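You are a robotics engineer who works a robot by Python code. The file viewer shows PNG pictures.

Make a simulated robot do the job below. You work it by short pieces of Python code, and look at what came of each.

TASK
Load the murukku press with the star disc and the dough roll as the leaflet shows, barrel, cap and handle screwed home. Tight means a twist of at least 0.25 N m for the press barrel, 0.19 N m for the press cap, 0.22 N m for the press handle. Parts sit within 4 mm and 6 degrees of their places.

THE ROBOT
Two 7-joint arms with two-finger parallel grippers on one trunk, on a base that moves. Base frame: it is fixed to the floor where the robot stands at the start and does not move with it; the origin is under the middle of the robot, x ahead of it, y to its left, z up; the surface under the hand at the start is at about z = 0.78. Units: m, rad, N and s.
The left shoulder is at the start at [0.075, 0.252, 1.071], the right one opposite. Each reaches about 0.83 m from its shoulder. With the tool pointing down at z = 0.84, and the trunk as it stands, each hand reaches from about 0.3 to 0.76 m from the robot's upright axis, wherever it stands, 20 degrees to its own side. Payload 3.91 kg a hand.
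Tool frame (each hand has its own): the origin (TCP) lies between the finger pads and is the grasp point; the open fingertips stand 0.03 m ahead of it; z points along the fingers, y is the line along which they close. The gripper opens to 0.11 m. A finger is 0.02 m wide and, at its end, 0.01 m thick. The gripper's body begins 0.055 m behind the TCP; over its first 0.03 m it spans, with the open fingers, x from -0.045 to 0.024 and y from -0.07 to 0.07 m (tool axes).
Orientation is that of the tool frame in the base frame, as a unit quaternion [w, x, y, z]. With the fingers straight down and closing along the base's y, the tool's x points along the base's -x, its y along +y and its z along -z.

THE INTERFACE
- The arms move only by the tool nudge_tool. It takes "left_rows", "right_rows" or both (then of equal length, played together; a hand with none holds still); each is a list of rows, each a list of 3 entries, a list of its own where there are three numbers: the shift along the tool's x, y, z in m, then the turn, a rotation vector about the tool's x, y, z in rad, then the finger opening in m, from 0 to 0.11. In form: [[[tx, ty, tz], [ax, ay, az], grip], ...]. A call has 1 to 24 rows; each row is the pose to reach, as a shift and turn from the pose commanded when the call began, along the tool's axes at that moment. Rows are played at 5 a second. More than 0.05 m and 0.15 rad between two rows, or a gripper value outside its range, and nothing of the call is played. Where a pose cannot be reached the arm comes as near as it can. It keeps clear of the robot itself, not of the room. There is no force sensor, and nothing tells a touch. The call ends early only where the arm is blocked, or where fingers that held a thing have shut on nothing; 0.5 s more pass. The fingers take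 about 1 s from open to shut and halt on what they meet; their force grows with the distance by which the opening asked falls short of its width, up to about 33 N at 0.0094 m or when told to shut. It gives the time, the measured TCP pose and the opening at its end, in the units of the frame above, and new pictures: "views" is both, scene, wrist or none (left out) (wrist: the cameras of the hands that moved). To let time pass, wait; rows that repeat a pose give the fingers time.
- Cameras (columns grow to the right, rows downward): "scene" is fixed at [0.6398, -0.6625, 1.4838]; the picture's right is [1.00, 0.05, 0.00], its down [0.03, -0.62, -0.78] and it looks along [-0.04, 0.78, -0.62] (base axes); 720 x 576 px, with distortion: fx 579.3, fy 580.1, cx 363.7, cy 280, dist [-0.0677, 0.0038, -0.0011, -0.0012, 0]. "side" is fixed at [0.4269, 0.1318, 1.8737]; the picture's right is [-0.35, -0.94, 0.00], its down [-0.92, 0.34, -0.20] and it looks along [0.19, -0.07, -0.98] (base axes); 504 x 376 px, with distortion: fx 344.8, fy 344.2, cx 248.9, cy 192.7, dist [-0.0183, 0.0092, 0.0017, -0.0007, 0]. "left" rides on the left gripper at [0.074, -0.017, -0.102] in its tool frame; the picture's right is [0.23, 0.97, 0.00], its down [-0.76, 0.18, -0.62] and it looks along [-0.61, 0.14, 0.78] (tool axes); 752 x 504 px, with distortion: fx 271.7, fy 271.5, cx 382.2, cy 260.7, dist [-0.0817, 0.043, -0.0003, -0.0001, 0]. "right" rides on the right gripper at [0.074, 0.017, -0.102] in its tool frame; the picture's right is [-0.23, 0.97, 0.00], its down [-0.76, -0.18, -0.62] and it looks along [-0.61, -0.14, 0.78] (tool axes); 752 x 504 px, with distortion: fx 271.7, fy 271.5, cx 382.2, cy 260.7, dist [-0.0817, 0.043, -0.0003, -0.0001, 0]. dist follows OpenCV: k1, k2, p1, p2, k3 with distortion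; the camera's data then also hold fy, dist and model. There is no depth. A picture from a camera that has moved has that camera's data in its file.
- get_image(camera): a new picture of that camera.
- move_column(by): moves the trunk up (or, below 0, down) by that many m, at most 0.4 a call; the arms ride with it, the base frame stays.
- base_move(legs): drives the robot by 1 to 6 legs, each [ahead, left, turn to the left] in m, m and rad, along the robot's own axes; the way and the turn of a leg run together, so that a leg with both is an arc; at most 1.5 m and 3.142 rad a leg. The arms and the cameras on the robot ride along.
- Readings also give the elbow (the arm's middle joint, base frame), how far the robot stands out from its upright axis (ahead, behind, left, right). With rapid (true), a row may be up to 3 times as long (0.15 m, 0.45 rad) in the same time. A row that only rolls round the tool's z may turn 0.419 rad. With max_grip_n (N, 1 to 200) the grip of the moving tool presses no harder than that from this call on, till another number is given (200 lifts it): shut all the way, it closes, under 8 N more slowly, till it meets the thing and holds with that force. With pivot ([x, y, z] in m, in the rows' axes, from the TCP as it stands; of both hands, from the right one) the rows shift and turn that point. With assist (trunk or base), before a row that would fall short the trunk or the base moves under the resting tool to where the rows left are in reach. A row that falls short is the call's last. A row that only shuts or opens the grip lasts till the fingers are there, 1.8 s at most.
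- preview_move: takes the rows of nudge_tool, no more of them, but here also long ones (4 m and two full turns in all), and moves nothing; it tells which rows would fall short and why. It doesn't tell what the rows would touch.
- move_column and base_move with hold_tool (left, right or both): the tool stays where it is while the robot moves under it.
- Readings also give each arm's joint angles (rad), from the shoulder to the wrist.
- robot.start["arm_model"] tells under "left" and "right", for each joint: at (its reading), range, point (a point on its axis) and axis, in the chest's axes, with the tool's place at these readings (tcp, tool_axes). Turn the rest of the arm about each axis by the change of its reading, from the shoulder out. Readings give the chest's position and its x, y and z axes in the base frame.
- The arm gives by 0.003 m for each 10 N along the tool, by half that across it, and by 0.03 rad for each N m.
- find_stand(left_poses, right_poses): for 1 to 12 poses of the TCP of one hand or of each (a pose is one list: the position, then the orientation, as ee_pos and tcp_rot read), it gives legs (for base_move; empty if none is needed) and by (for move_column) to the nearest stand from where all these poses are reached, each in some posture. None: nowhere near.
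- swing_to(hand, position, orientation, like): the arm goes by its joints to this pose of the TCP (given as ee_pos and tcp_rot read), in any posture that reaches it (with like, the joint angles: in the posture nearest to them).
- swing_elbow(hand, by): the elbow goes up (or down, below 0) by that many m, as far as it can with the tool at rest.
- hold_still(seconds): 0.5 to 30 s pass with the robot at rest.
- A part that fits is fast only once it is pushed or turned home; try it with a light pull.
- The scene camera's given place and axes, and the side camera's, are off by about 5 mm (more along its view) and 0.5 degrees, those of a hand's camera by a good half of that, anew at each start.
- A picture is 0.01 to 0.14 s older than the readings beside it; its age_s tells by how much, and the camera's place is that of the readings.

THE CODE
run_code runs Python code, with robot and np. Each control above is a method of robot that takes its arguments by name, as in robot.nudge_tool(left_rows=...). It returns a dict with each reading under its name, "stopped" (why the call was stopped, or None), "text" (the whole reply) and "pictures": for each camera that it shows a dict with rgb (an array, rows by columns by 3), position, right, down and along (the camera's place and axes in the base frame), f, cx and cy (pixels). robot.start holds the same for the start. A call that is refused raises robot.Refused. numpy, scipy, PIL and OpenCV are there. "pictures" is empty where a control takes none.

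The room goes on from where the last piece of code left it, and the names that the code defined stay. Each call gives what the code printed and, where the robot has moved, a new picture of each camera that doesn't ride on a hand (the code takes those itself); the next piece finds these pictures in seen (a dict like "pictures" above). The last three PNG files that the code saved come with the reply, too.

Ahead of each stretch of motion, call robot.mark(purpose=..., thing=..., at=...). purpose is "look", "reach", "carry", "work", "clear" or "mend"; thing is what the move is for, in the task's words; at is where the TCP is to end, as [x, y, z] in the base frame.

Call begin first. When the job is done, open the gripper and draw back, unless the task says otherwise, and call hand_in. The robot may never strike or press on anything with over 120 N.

Request:
begin()

```text
The code runs in /workdir/runs/start0.
time_s: 0.0
left_ee_pos: [0.4283, 0.3943, 1.0405]
left_tcp_rot: [0.0, -0.001, 1.0, 0.0]
left_finger_gap: 0.11
left_joint angles: [0.176, 2.026, 0.607, 1.941, 2.032, -1.585, 0.593]
left_elbow: [0.1604, 0.5425, 1.2085]
right_ee_pos: [0.4986, 0.0007, 1.066]
right_tcp_rot: [0.0, 0.0, 1.0, 0.001]
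right_finger_gap: 0.1101
right_joint angles: [2.244, 0.11, -1.157, 1.41, 1.628, -2.011, 1.337]
right_elbow: [0.4061, -0.2616, 1.1253]
trunk travel left (down, up): [-0.335, 0.179]
robot x, y, heading: [0.0007, -0.0016, 0.002]
stands out: [0.544, 0.31, 0.622, 0.334]
chest position: [0.0591, -0.0004, 1.0829]
chest axes: [[0.851, 0.0, -0.5252], [0.0, 1.0, 0.0], [0.5252, 0.0, 0.851]]
at 0 s; pictures: scene, side
```

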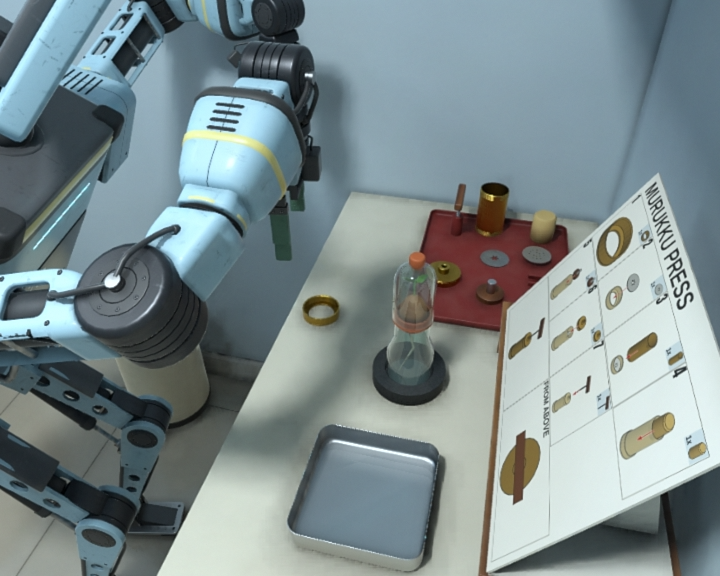

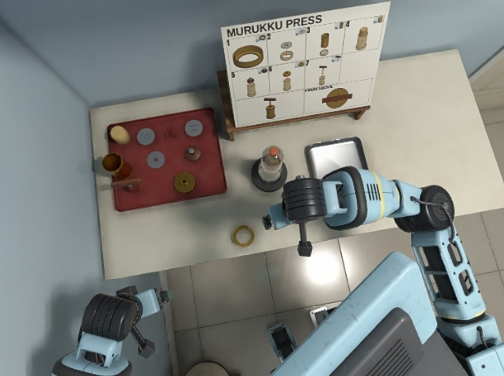

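```python
import cv2, json
from PIL import Image
S=robot.start
print(S.keys())
print(S['arm_model'])
P={}
for c in ['scene','side','left','right']:
    r=robot.get_image(camera=c)
    P[c]=r['pictures'][c]
    print(c,{k:v for k,v in P[c].items() if k!='rgb'})
def crop(p,box,s,name):
    a=p['rgb'] if isinstance(p,dict) else p
    im=Image.fromarray(a).crop(box); im=im.resize((int(im.width*s),int(im.height*s)),Image.BICUBIC); im.save(name)
crop(P['side'],(210,0,400,140),6,'a.png')
crop(P['left'],(0,0,752,504),1.6,'b.png')
crop(P['right'],(0,0,752,504),1.6,'c.png')
```

```text
dict_keys(['stopped', 'text', 'time_s', 'left_ee_pos', 'left_tcp_rot', 'left_finger_gap', 'left_joint angles', 'left_elbow', 'right_ee_pos', 'right_tcp_rot', 'right_finger_gap', 'right_joint angles', 'right_elbow', 'trunk travel left (down, up)', 'robot x, y, heading', 'stands out', 'chest position', 'chest axes', 'pictures', 'arm_model'])
{'left': {'at': [0.17558, 2.02685, 0.60703, 1.94028, 2.03087, -1.58458, 0.59376], 'range': [[-1.15192, 2.96706], [-0.40143, 2.56563], [-2.56563, 2.56563], [0.03491, 2.51327], [-2.86234, 2.86234], [-2.00713, 2.00713], [-3.00197, 3.00197]], 'point': [[0.02, 0.182, 0.0], [0.02, 0.252, 0.0], [0.0123, 0.3416, 0.0433], [0.016, 0.5433, 0.1637], [0.0903, 0.5108, 0.2269], [0.2362, 0.3941, 0.3203], [0.2651, 0.3941, 0.2735]], 'axis': [[0.0, -1.0, 0.0], [0.9846, 0.0, 0.1746], [0.0769, -0.8978, -0.4336], [0.6905, 0.3617, -0.6265], [-0.6985, 0.5585, -0.4474], [-0.4751, -0.8295, -0.2937], [-0.5255, -0.0003, 0.8508]], 'slides': [False, False, False, False, False, False, False], 'tcp': [0.3361, 0.3941, 0.1587], 'tool_axes': [[-0.8508, -0.001, -0.5255], [-0.001, 1.0, -0.0003], [0.5255, 0.0003, -0.8508]]}, 'right': {'at': [2.24432, 0.11048, -1.15698, 1.41023, 1.62839, -2.0101, 1.33779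], 'range': [[-1.15192, 2.96706], [-0.40143, 2.56563], [-2.56563, 2.56563], [0.03491, 2.51327], [-2.86234, 2.86234], [-2.00713, 2.00713], [-3.00197, 3.00197]], 'point': [[0.02, -0.182, 0.0], [0.02, -0.252, 0.0], [0.0976, -0.263, 0.0619], [0.2734, -0.2614, 0.2176], [0.2927, -0.1824, 0.2805], [0.2832, 0.0015, 0.379], [0.3121, 0.0015, 0.3322]], 'axis': [[0.0, -1.0, 0.0], [0.6237, 0.0, -0.7816], [0.7769, -0.1102, 0.6199], [-0.6057, -0.3997, 0.688], [-0.0455, 0.8807, 0.4715], [0.8279, -0.2309, 0.5111], [0.5253, -0.0001, -0.8509]], 'slides': [False, False, False, False, False, False, False], 'tcp': [0.383, 0.0015, 0.2174], 'tool_axes': [[-0.8509, -0.0001, -0.5253], [0.0, 1.0, -0.0001], [0.5253, -0.0001, -0.8509]]}}
scene {'position': array([ 0.6398, -0.6625,  1.4838]), 'right': array([0.9985, 0.0546, 0.    ]), 'down': array([ 0.034 , -0.6214, -0.7827]), 'along': array([-0.0428,  0.7816, -0.6224]), 'f': 579.3, 'cx': 363.7, 'cy': 280.0, 'fy': 580.1, 'dist': array([-0.0677,  0.0038, -0.0011, -0.0012,  0.    ]), 'model': 'radial', 'age_s': 0.092}
side {'position': array([0.4269, 0.1318, 1.8737]), 'right': array([-0.3492, -0.937 ,  0.    ]), 'down': array([-0.9177,  0.342 , -0.2019]), 'along': array([ 0.1892, -0.0705, -0.9794]), 'f': 344.8, 'cx': 248.9, 'cy': 192.7, 'fy': 344.2, 'dist': array([-0.0183,  0.0092,  0.0017, -0.0007,  0.    ]), 'model': 'radial', 'age_s': 0.067}
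left {'position': array([0.3543, 0.3761, 1.1437]), 'right': array([-2.271e-01,  9.739e-01,  5.000e-04]), 'down': array([0.7609, 0.1771, 0.6243]), 'along': array([ 0.6078,  0.1423, -0.7812]), 'f': 271.7, 'cx': 382.2, 'cy': 260.7, 'fy': 271.5, 'dist': array([-0.0817,  0.043 , -0.0003, -0.0001,  0.    ]), 'model': 'radial', 'age_s': 0.017}
right {'position': array([0.4242, 0.0206, 1.1681]), 'right': array([ 2.272e-01,  9.739e-01, -9.000e-04]), 'down': array([ 0.7622, -0.1773,  0.6226]), 'along': array([ 0.6062, -0.1421, -0.7825]), 'f': 271.7, 'cx': 382.2, 'cy': 260.7, 'fy': 271.5, 'dist': array([-0.0817,  0.043 , -0.0003, -0.0001,  0.    ]), 'model': 'radial', 'age_s': 0.031}
at 0 s; pictures: a.png, b.png, c.png
```

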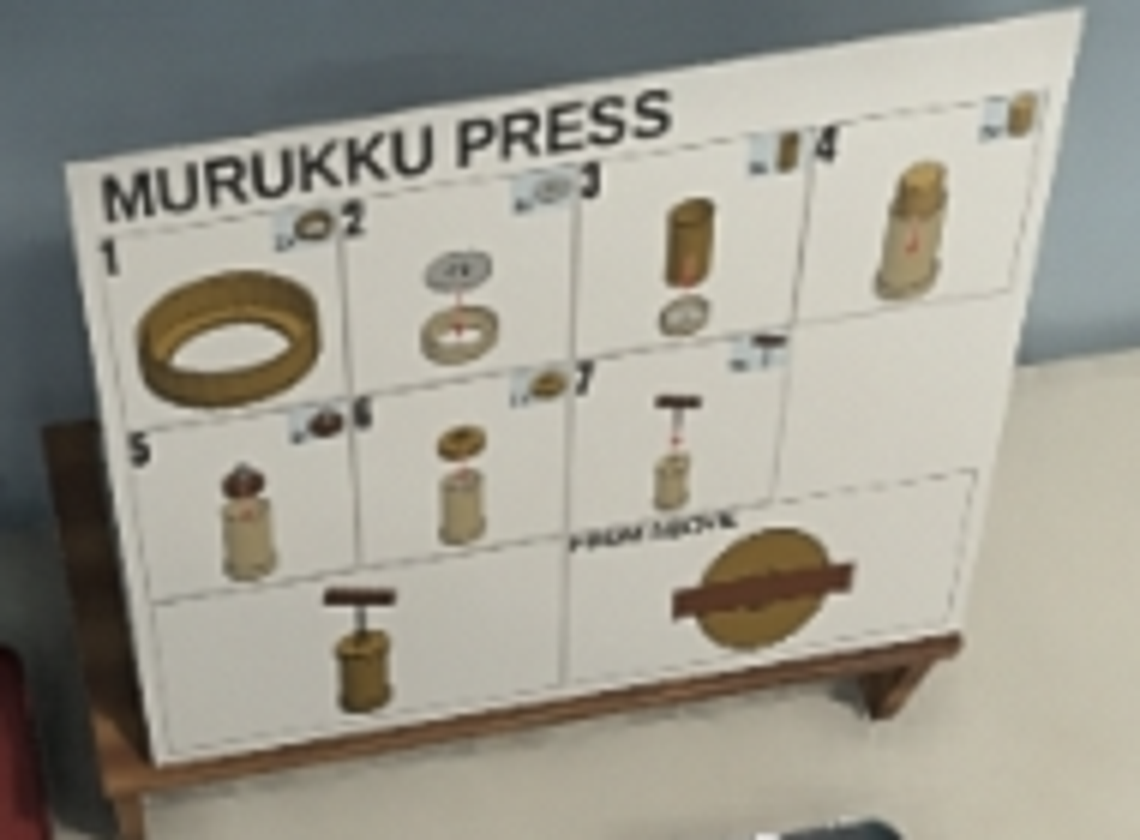

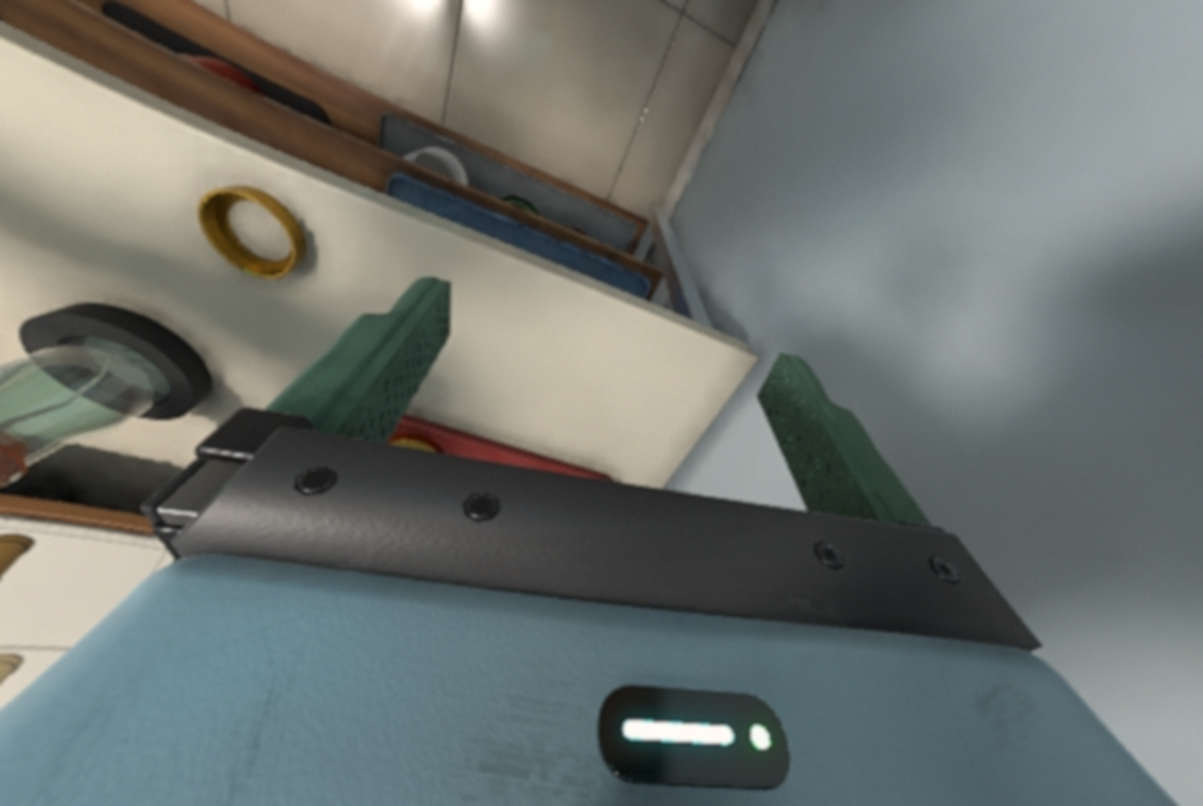

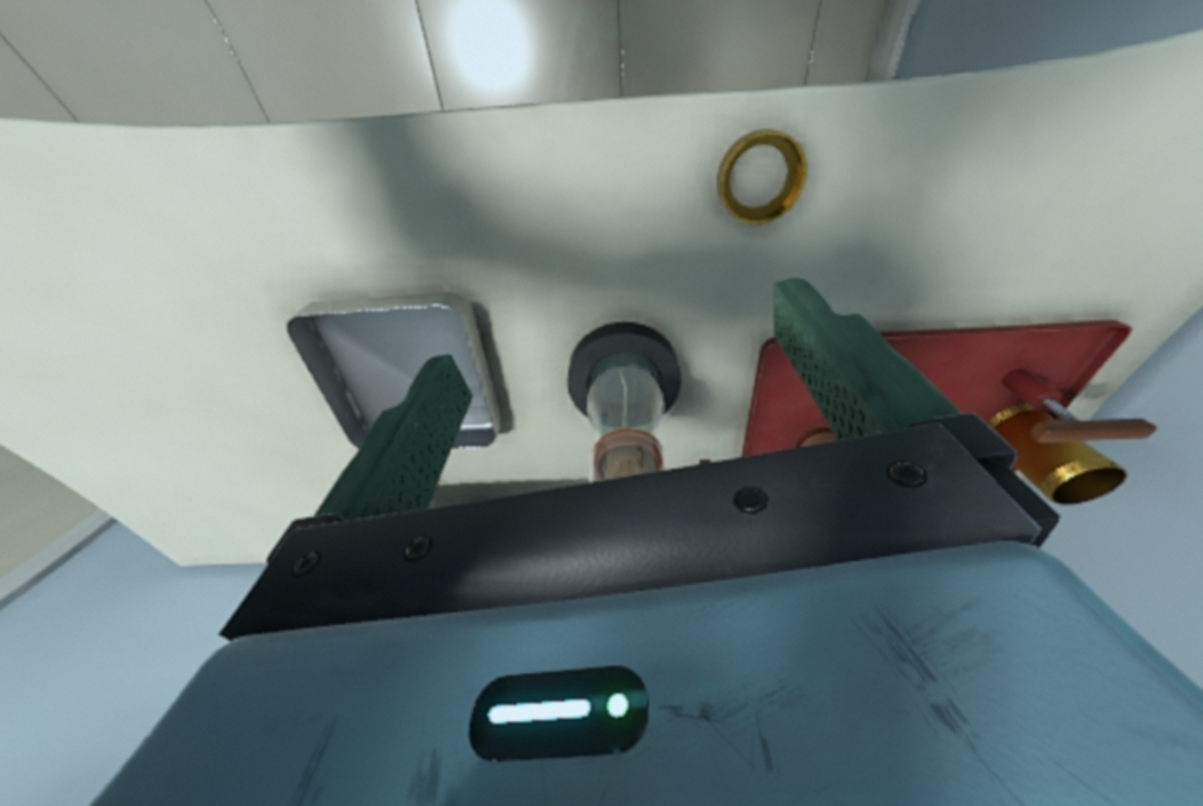

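```python
def shot(c,n=6):
    acc=[]
    for i in range(n):
        p=robot.get_image(camera=c)['pictures'][c]; acc.append(p['rgb'].astype(np.float32))
    p=dict(p); p['rgb']=np.clip(np.mean(acc,0)+.5,0,255).astype(np.uint8); return p
for c in ['scene','side','left','right']: P[c]=shot(c,10)
P0=dict(P)
crop(P['scene'],(400,165,590,340),6,'a.png')
crop(P['side'],(90,95,240,225),8,'b.png')
# rectify leaflet
src=np.float32([[659,174],[775,440],[488,575],[507,308]])
src=np.float32([[659,174],[760,452],[488,573],[507,308]])
H=cv2.getPerspectiveTransform(src,np.float32([[0,0],[1400,0],[1400,1000],[0,1000]]))
Image.fromarray(cv2.warpPerspective(P['scene']['rgb'],H,(1400,1000),flags=cv2.INTER_CUBIC)).save('c.png')
```

```text
at 0 s; pictures: a.png, b.png, c.png
```

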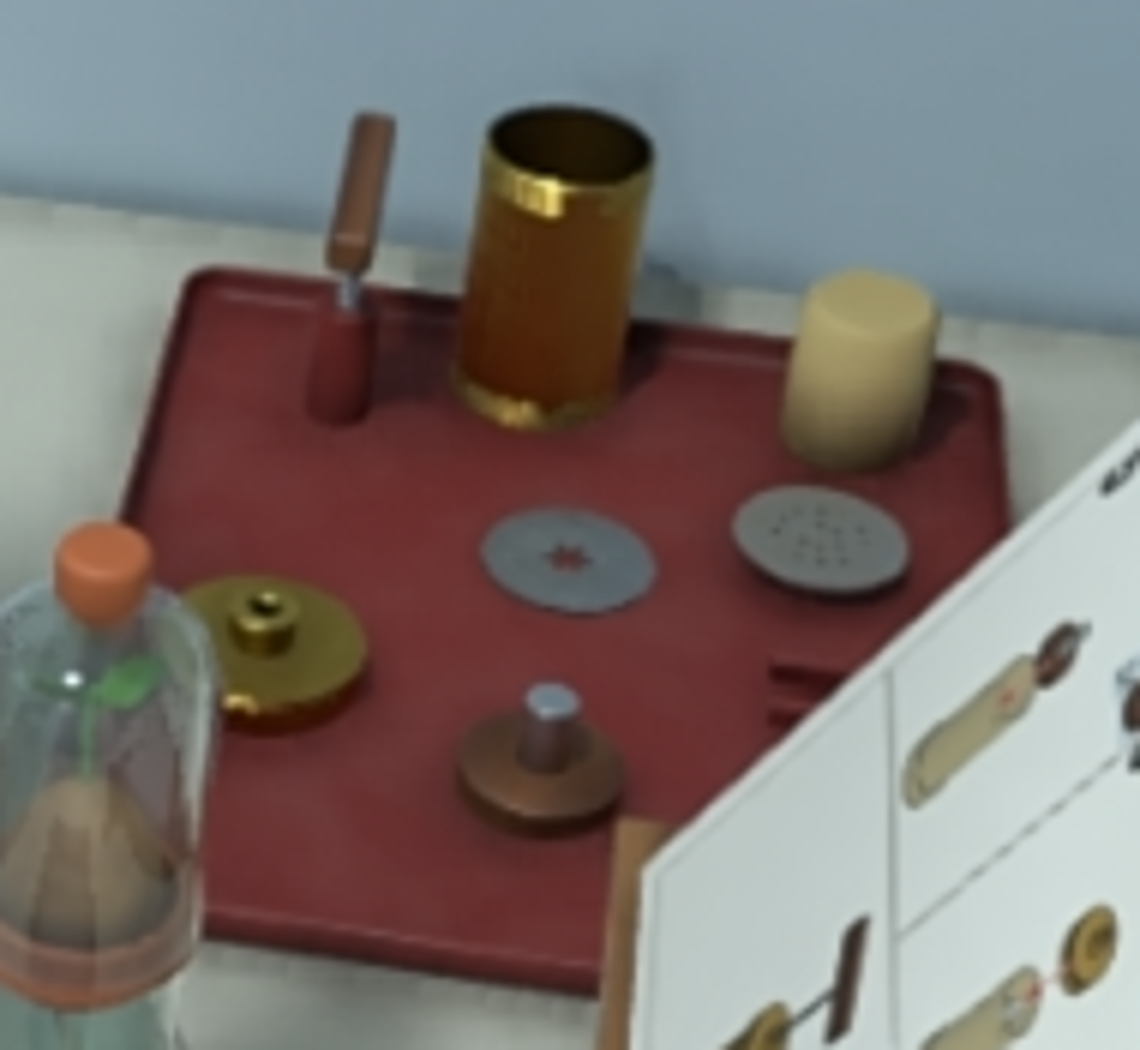

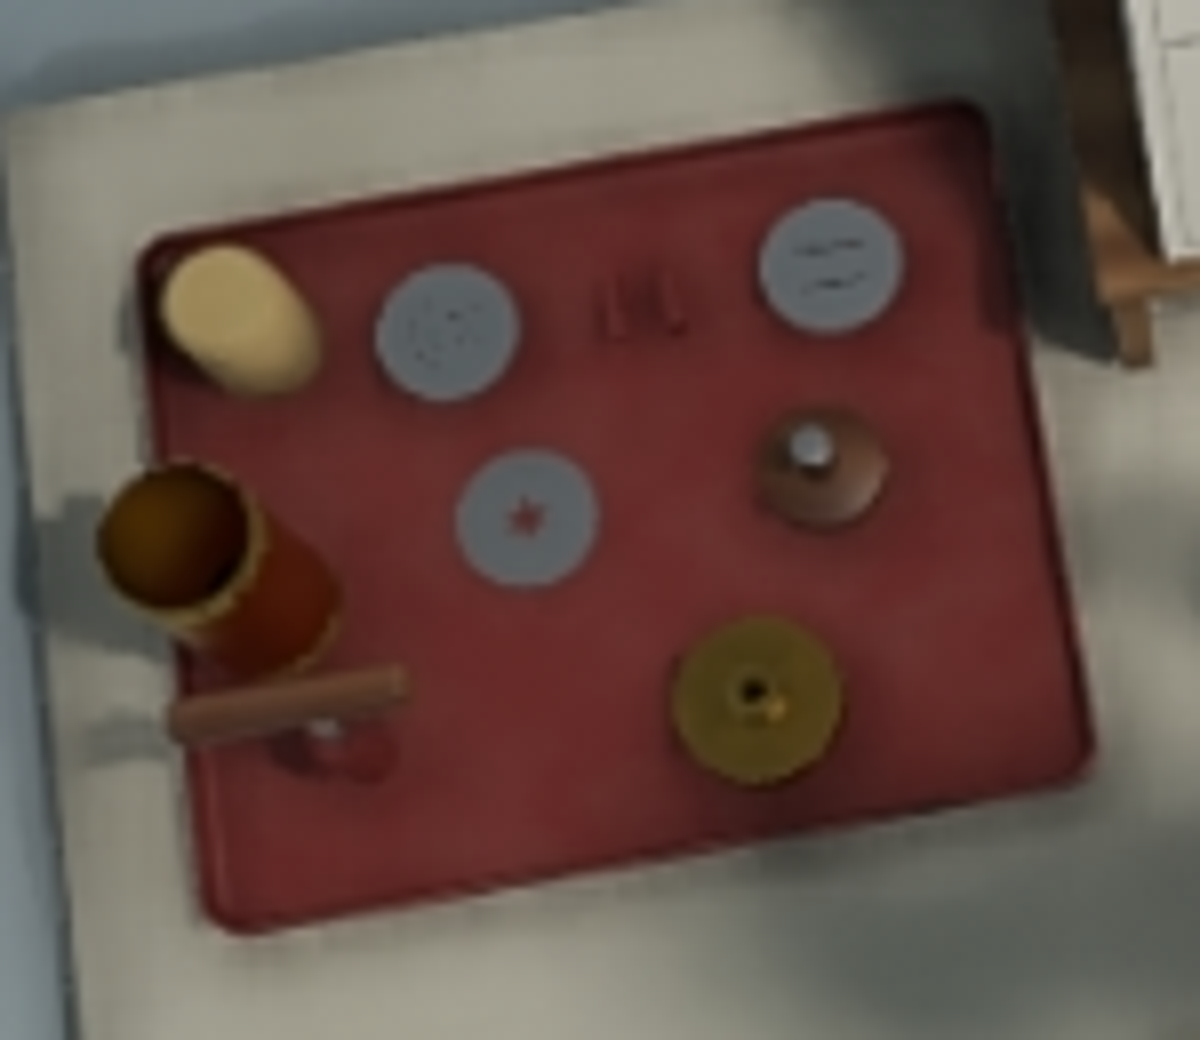

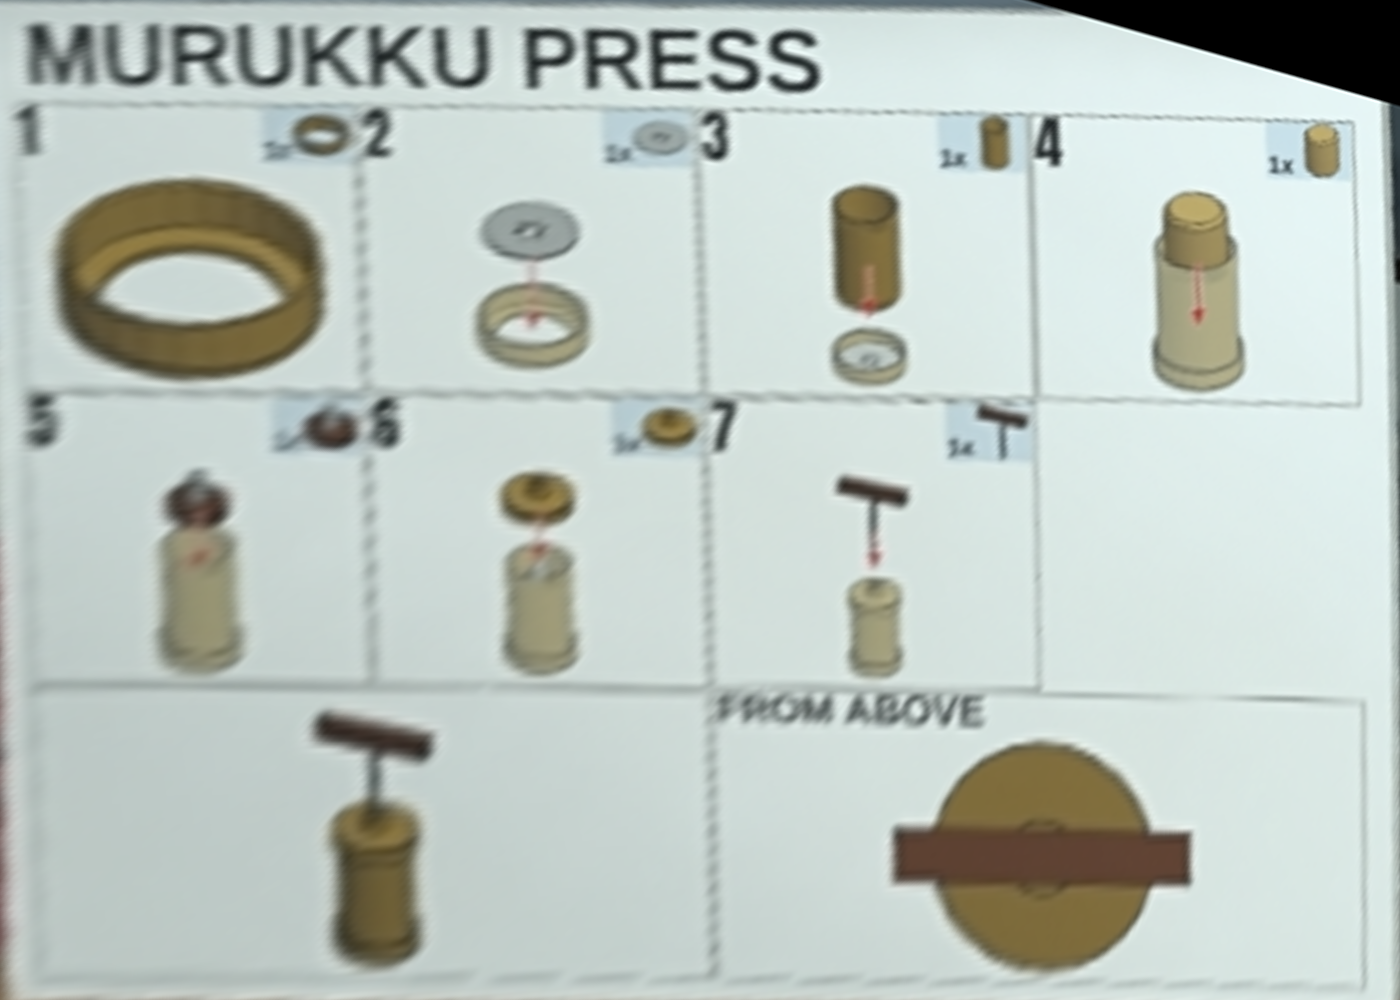

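```python
from scipy.spatial.transform import Rotation as Rot, Slerp
from scipy.optimize import least_squares
np.set_printoptions(precision=4,suppress=True,linewidth=160)
def KR(p):
    K=np.array([[p['f'],0,p['cx']],[0,p.get('fy',p['f']),p['cy']],[0,0,1.]])
    R=np.array([p['right'],p['down'],p['along']]); 
    return K,R
def ray(p,uv):
    K,R=KR(p)
    n=cv2.undistortPointsIter(np.float64(uv).reshape(-1,1,2),K,np.float64(p['dist']),None,None,(3,50,1e-9)).reshape(-1,2)
    d=np.c_[n,np.ones(len(n))]@R
    d/=np.linalg.norm(d,axis=1)[:,None]
    return d[0] if np.ndim(uv)==1 else d
def proj(p,X):
    K,R=KR(p); X=np.asarray(X,float); Y=(np.atleast_2d(X)-p['position'])@R.T
    x=Y[:,0]/Y[:,2]; y=Y[:,1]/Y[:,2]; k1,k2,p1,p2,k3=p['dist']; r=x*x+y*y; s=1+k1*r+k2*r*r+k3*r**3
    u=np.c_[K[0,0]*(x*s+2*p1*x*y+p2*(r+2*x*x))+K[0,2],K[1,1]*(y*s+p1*(r+2*y*y)+2*p2*x*y)+K[1,2]]
    return u[0] if X.ndim==1 else u
def onz(p,uv,z):
    d=ray(p,uv); 
    return p['position']+d*((z-p['position'][2])/d[...,2])[...,None]
def tri(*obs):
    A=np.zeros((3,3));b=np.zeros(3)
    for p,uv in obs:
        d=ray(p,uv);M=np.eye(3)-np.outer(d,d);A+=M;b+=M@p['position']
    X=np.linalg.solve(A,b)
    return X,[round(float(np.linalg.norm(np.cross(X-p['position'],ray(p,uv)))),4) for p,uv in obs]
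sc=lambda x,y:(400+x/6-.5,165+y/6-.5); sd=lambda x,y:(90+x/8-.5,95+y/8-.5)
items={'star':((568,559),(527,518)),'sev':((820,538),(447,332)),'barreltop':((570,146),(174,537)),'doughtop':((872,302),(218,298)),'pistontop':((553,701),(810,444)),'captop':((264,604),(752,690)),'handlebar':((361,180),(286,703))}
for k,(a,b) in items.items(): print(k,*tri((P['scene'],sc(*a)),(P['side'],sd(*b))))
crop(P['scene'],(290,280,360,340),12,'a.png')
crop(P['side'],(220,212,270,262),14,'b.png')
crop(P['right'],(430,65,530,155),9,'c.png')
```

```text
star [0.8528 0.303  0.784 ] [0.0017, 0.0017]
sev [0.9385 0.309  0.7921] [0.0016, 0.0016]
barreltop [0.8541 0.4143 0.8812] [0.0014, 0.0014]
doughtop [0.961  0.3823 0.8414] [0.0014, 0.0014]
pistontop [0.8291 0.1819 0.8179] [0.0014, 0.0014]
captop [0.7431 0.2364 0.8105] [0.0019, 0.0019]
handlebar [0.7796 0.3941 0.8765] [0.0018, 0.0018]
at 0 s; pictures: a.png, b.png, c.png
```

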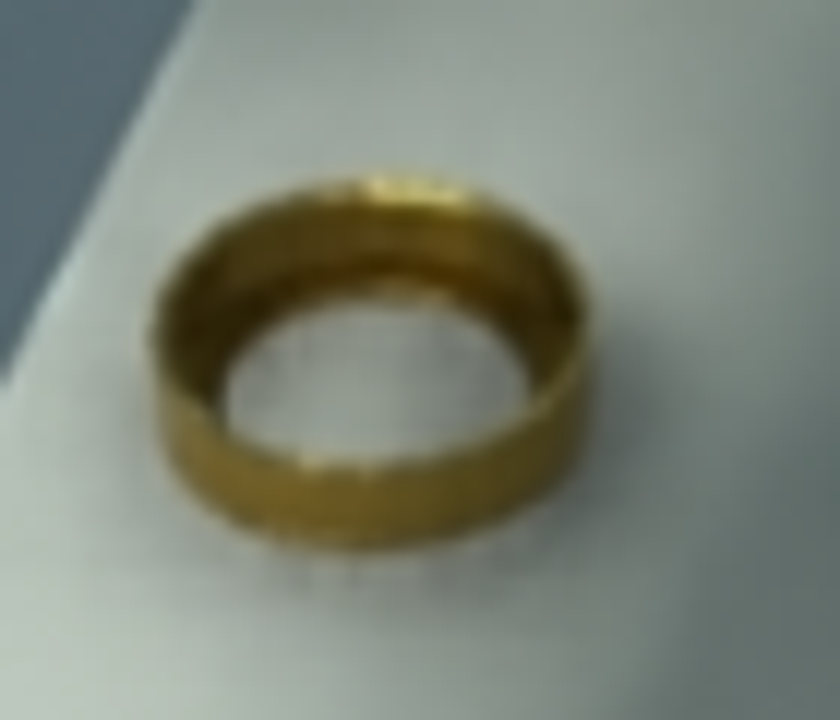

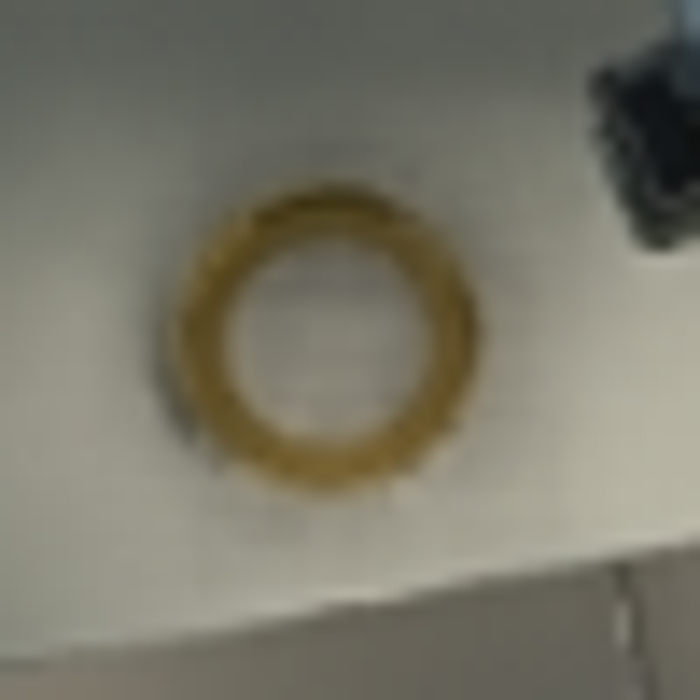

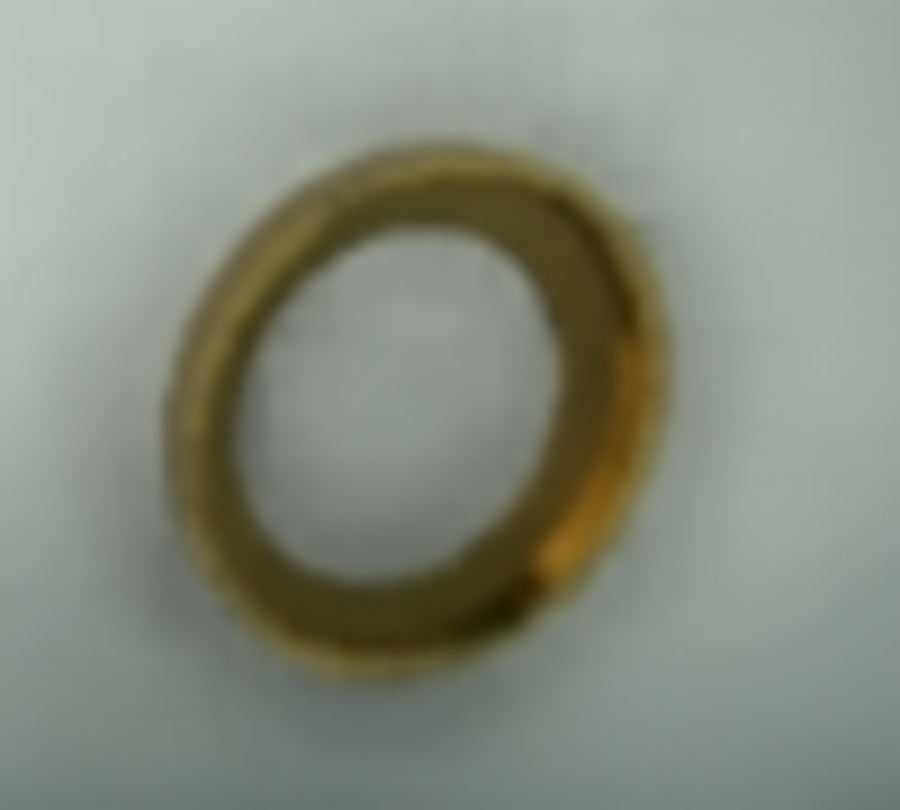

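```python
o=[(P['scene'],(290+376/12-.5,280+400/12-.5)),(P['side'],(220+328/14-.5,212+340/14-.5)),(P['right'],(430+399/9-.5,65+405/9-.5))]
print(tri(*o)); print(tri(*o[:2]),tri(o[0],o[2]))
for p,uv in o: print(onz(p,uv,0.781))
def ortho(p,x0,x1,y0,y1,z,res,name=None,grid=None):
    # picture: up = +x, left = +y
    xs=np.arange(x1,x0,-res); ys=np.arange(y1,y0,-res)
    X,Y=np.meshgrid(xs,ys,indexing='ij'); W=np.c_[X.ravel(),Y.ravel(),np.full(X.size,z)]
    u=proj(p,W).astype(np.float32)
    u[((W-p['position'])@p['along'])<0.01]=-1
    u=u.reshape(len(xs),len(ys),2)
    im=cv2.remap(p['rgb'],u[...,0],u[...,1],cv2.INTER_CUBIC)
    if grid:
        for x in np.arange(np.ceil(x0/grid)*grid,x1,grid):
            r=int(round((x1-x)/res)); im[min(r,len(xs)-1),::3]=(0,255,255); cv2.putText(im,'%.3f'%x,(2,r-2),0,.4,(255,255,0),1)
        for y in np.arange(np.ceil(y0/grid)*grid,y1,grid):
            c=int(round((y1-y)/res)); im[::3,min(c,len(ys)-1)]=(0,255,255); cv2.putText(im,'%.3f'%y,(c+2,12),0,.4,(255,255,0),1)
    if name: Image.fromarray(im).save(name)
    return im
ortho(P['side'],0.1,1.2,-0.6,0.8,0.78,0.0012,'a.png',0.1);
ortho(P['scene'],0.1,1.2,-0.6,0.8,0.78,0.0012,'b.png',0.1);
ortho(P['side'],-0.4,1.2,-0.8,1.0,0.0,0.0016,'c.png',0.1);
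```

```text
(array([0.5142, 0.1216, 0.7778]), [0.0044, 0.0024, 0.0048])
(array([0.5166, 0.1198, 0.7806]), [0.0022, 0.0022]) (array([0.5141, 0.1255, 0.7734]), [0.0041, 0.0041])
[0.5188 0.12   0.781 ]
[0.5144 0.1193 0.781 ]
[0.5086 0.1216 0.781 ]
at 0 s; pictures: a.png, b.png, c.png
```

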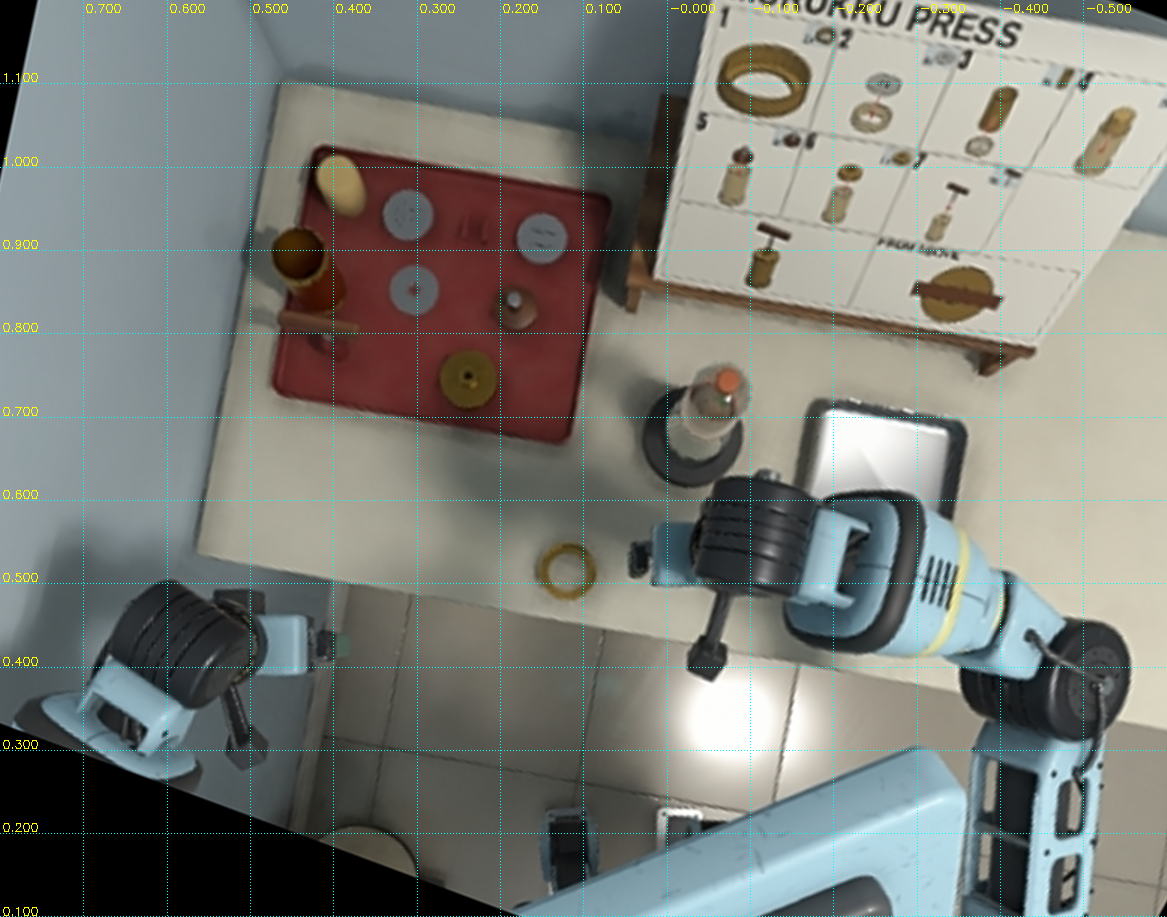

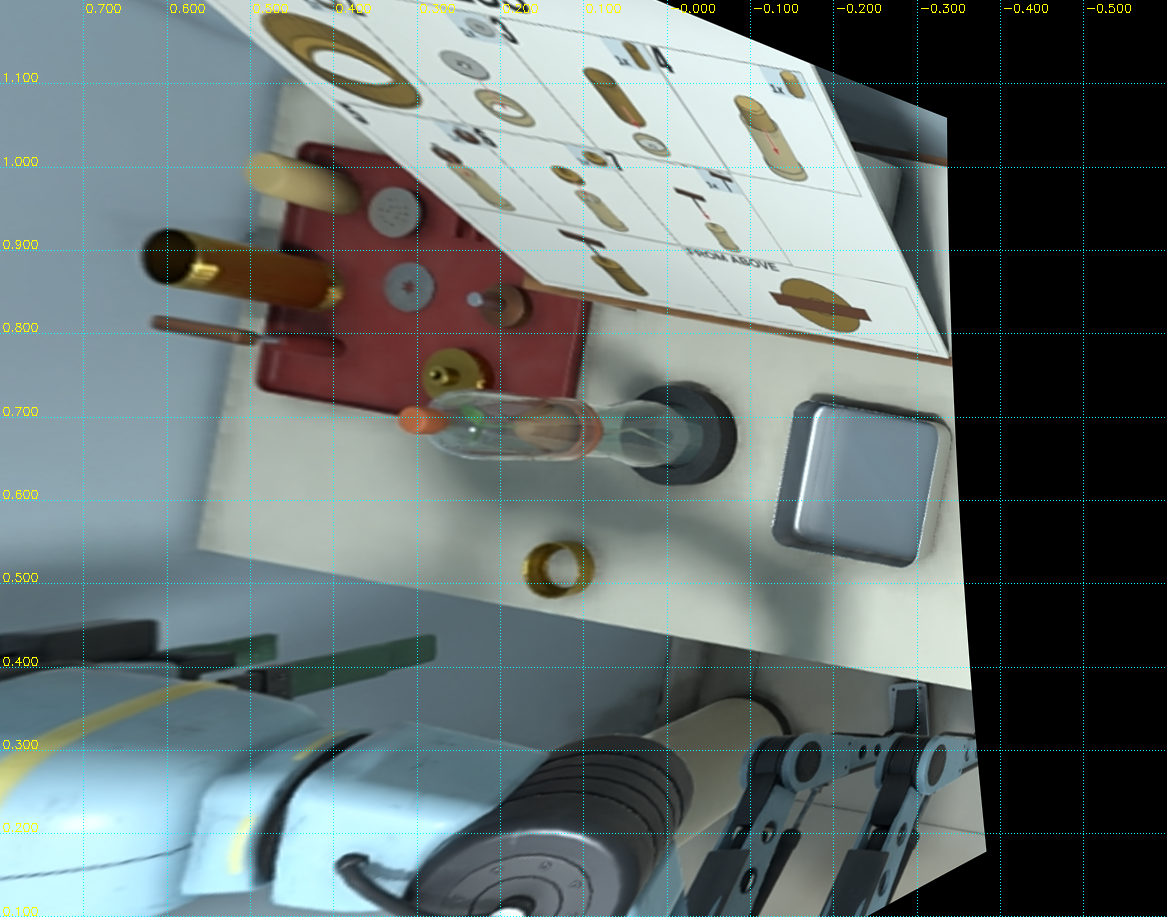

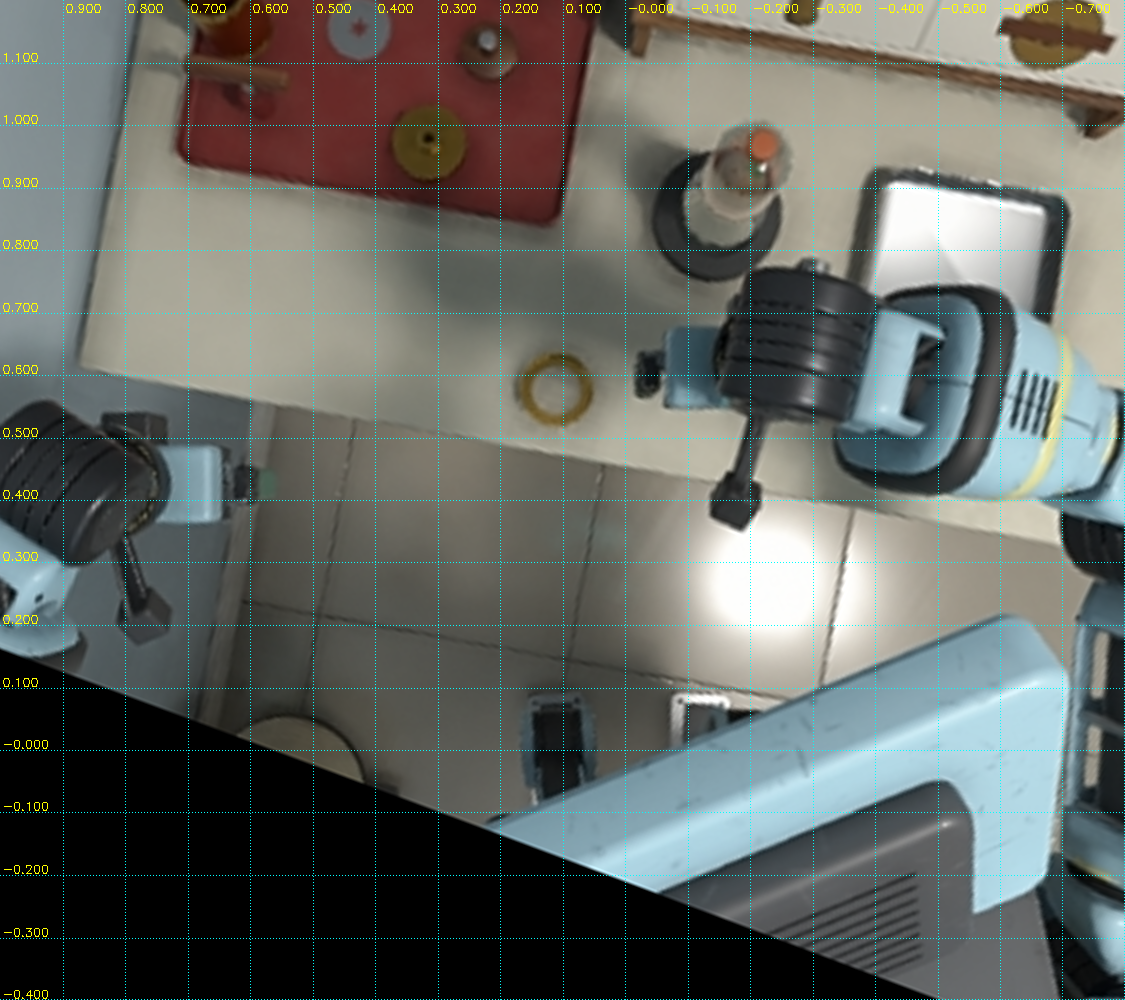

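```python
def ony(p,uv,y):
    d=ray(p,uv); return p['position']+d*(y-p['position'][1])/d[1]
print('knee R',ony(P['scene'],(166,436),-0.13),'knee L',ony(P['scene'],(170,373),0.08))
print('chest',ony(P['scene'],(122,120),0.1),ony(P['scene'],(22,240),-0.1))
print('bottle top',tri((P['scene'],(417,257)),(P['side'],(274,151))))
dn=[0,0,1,0]
r=robot.find_stand(left_poses=[[0.854,0.414,0.89]+dn,[0.853,0.303,0.813]+dn,[0.515,0.12,0.83]+dn,[0.515,0.12,1.02]+dn,[0.961,0.382,0.86]+dn]); print(r['text'])
r=robot.find_stand(left_poses=[[0.854,0.414,0.89]+dn,[0.853,0.303,0.813]+dn,[0.515,0.12,0.83]+dn,[0.515,0.12,1.02]+dn]); print(r['text'])
r=robot.preview_move(left_rows=[[[-0.1,-0.1,0.05],[0,0,0],0.11],[[-0.4,-0.1,0.05],[0,0,0],0.11]]); print(r)
crop(P['scene'],(0,0,360,576),2.2,'a.png'); crop(P['side'],(0,150,504,376),2.8,'b.png'); crop(P['scene'],(200,0,360,280),4,'c.png')
```

```text
knee R [ 0.3002 -0.13    0.7337] knee L [0.2207 0.08   0.6443]
chest [0.2512 0.1    1.154 ] [ 0.1801 -0.1     1.0809]
bottle top (array([ 0.6749, -0.0289,  1.0212]), [0.0024, 0.0024])
legs: [[0.225, 0.225, 0.0], [0.0, 0.0, -0.524]]
by: 0.0
legs: [[0.225, 0.225, 0.0], [0.0, 0.0, -0.524]]
by: 0.0
{'stopped': None, 'text': 'left hand would fall short: row 2 (row 2: joint 2 at its end (1 is at the shoulder); short by 0.182 m and 0.0 rad; no clear posture reaches the last pose from here; it does with the base 0.2 m ahead and 0.0 to the left; with assist the robot looks for a place from which the rows are in reach)', 'left hand would fall short': 'row 2 (row 2: joint 2 at its end (1 is at the shoulder); short by 0.182 m and 0.0 rad; no clear posture reaches the last pose from here; it does with the base 0.2 m ahead and 0.0 to the left; with assist the robot looks for a place from which the rows are in reach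)', 'pictures': {}}
at 0 s; pictures: scene, side, a.png, b.png, c.png
```

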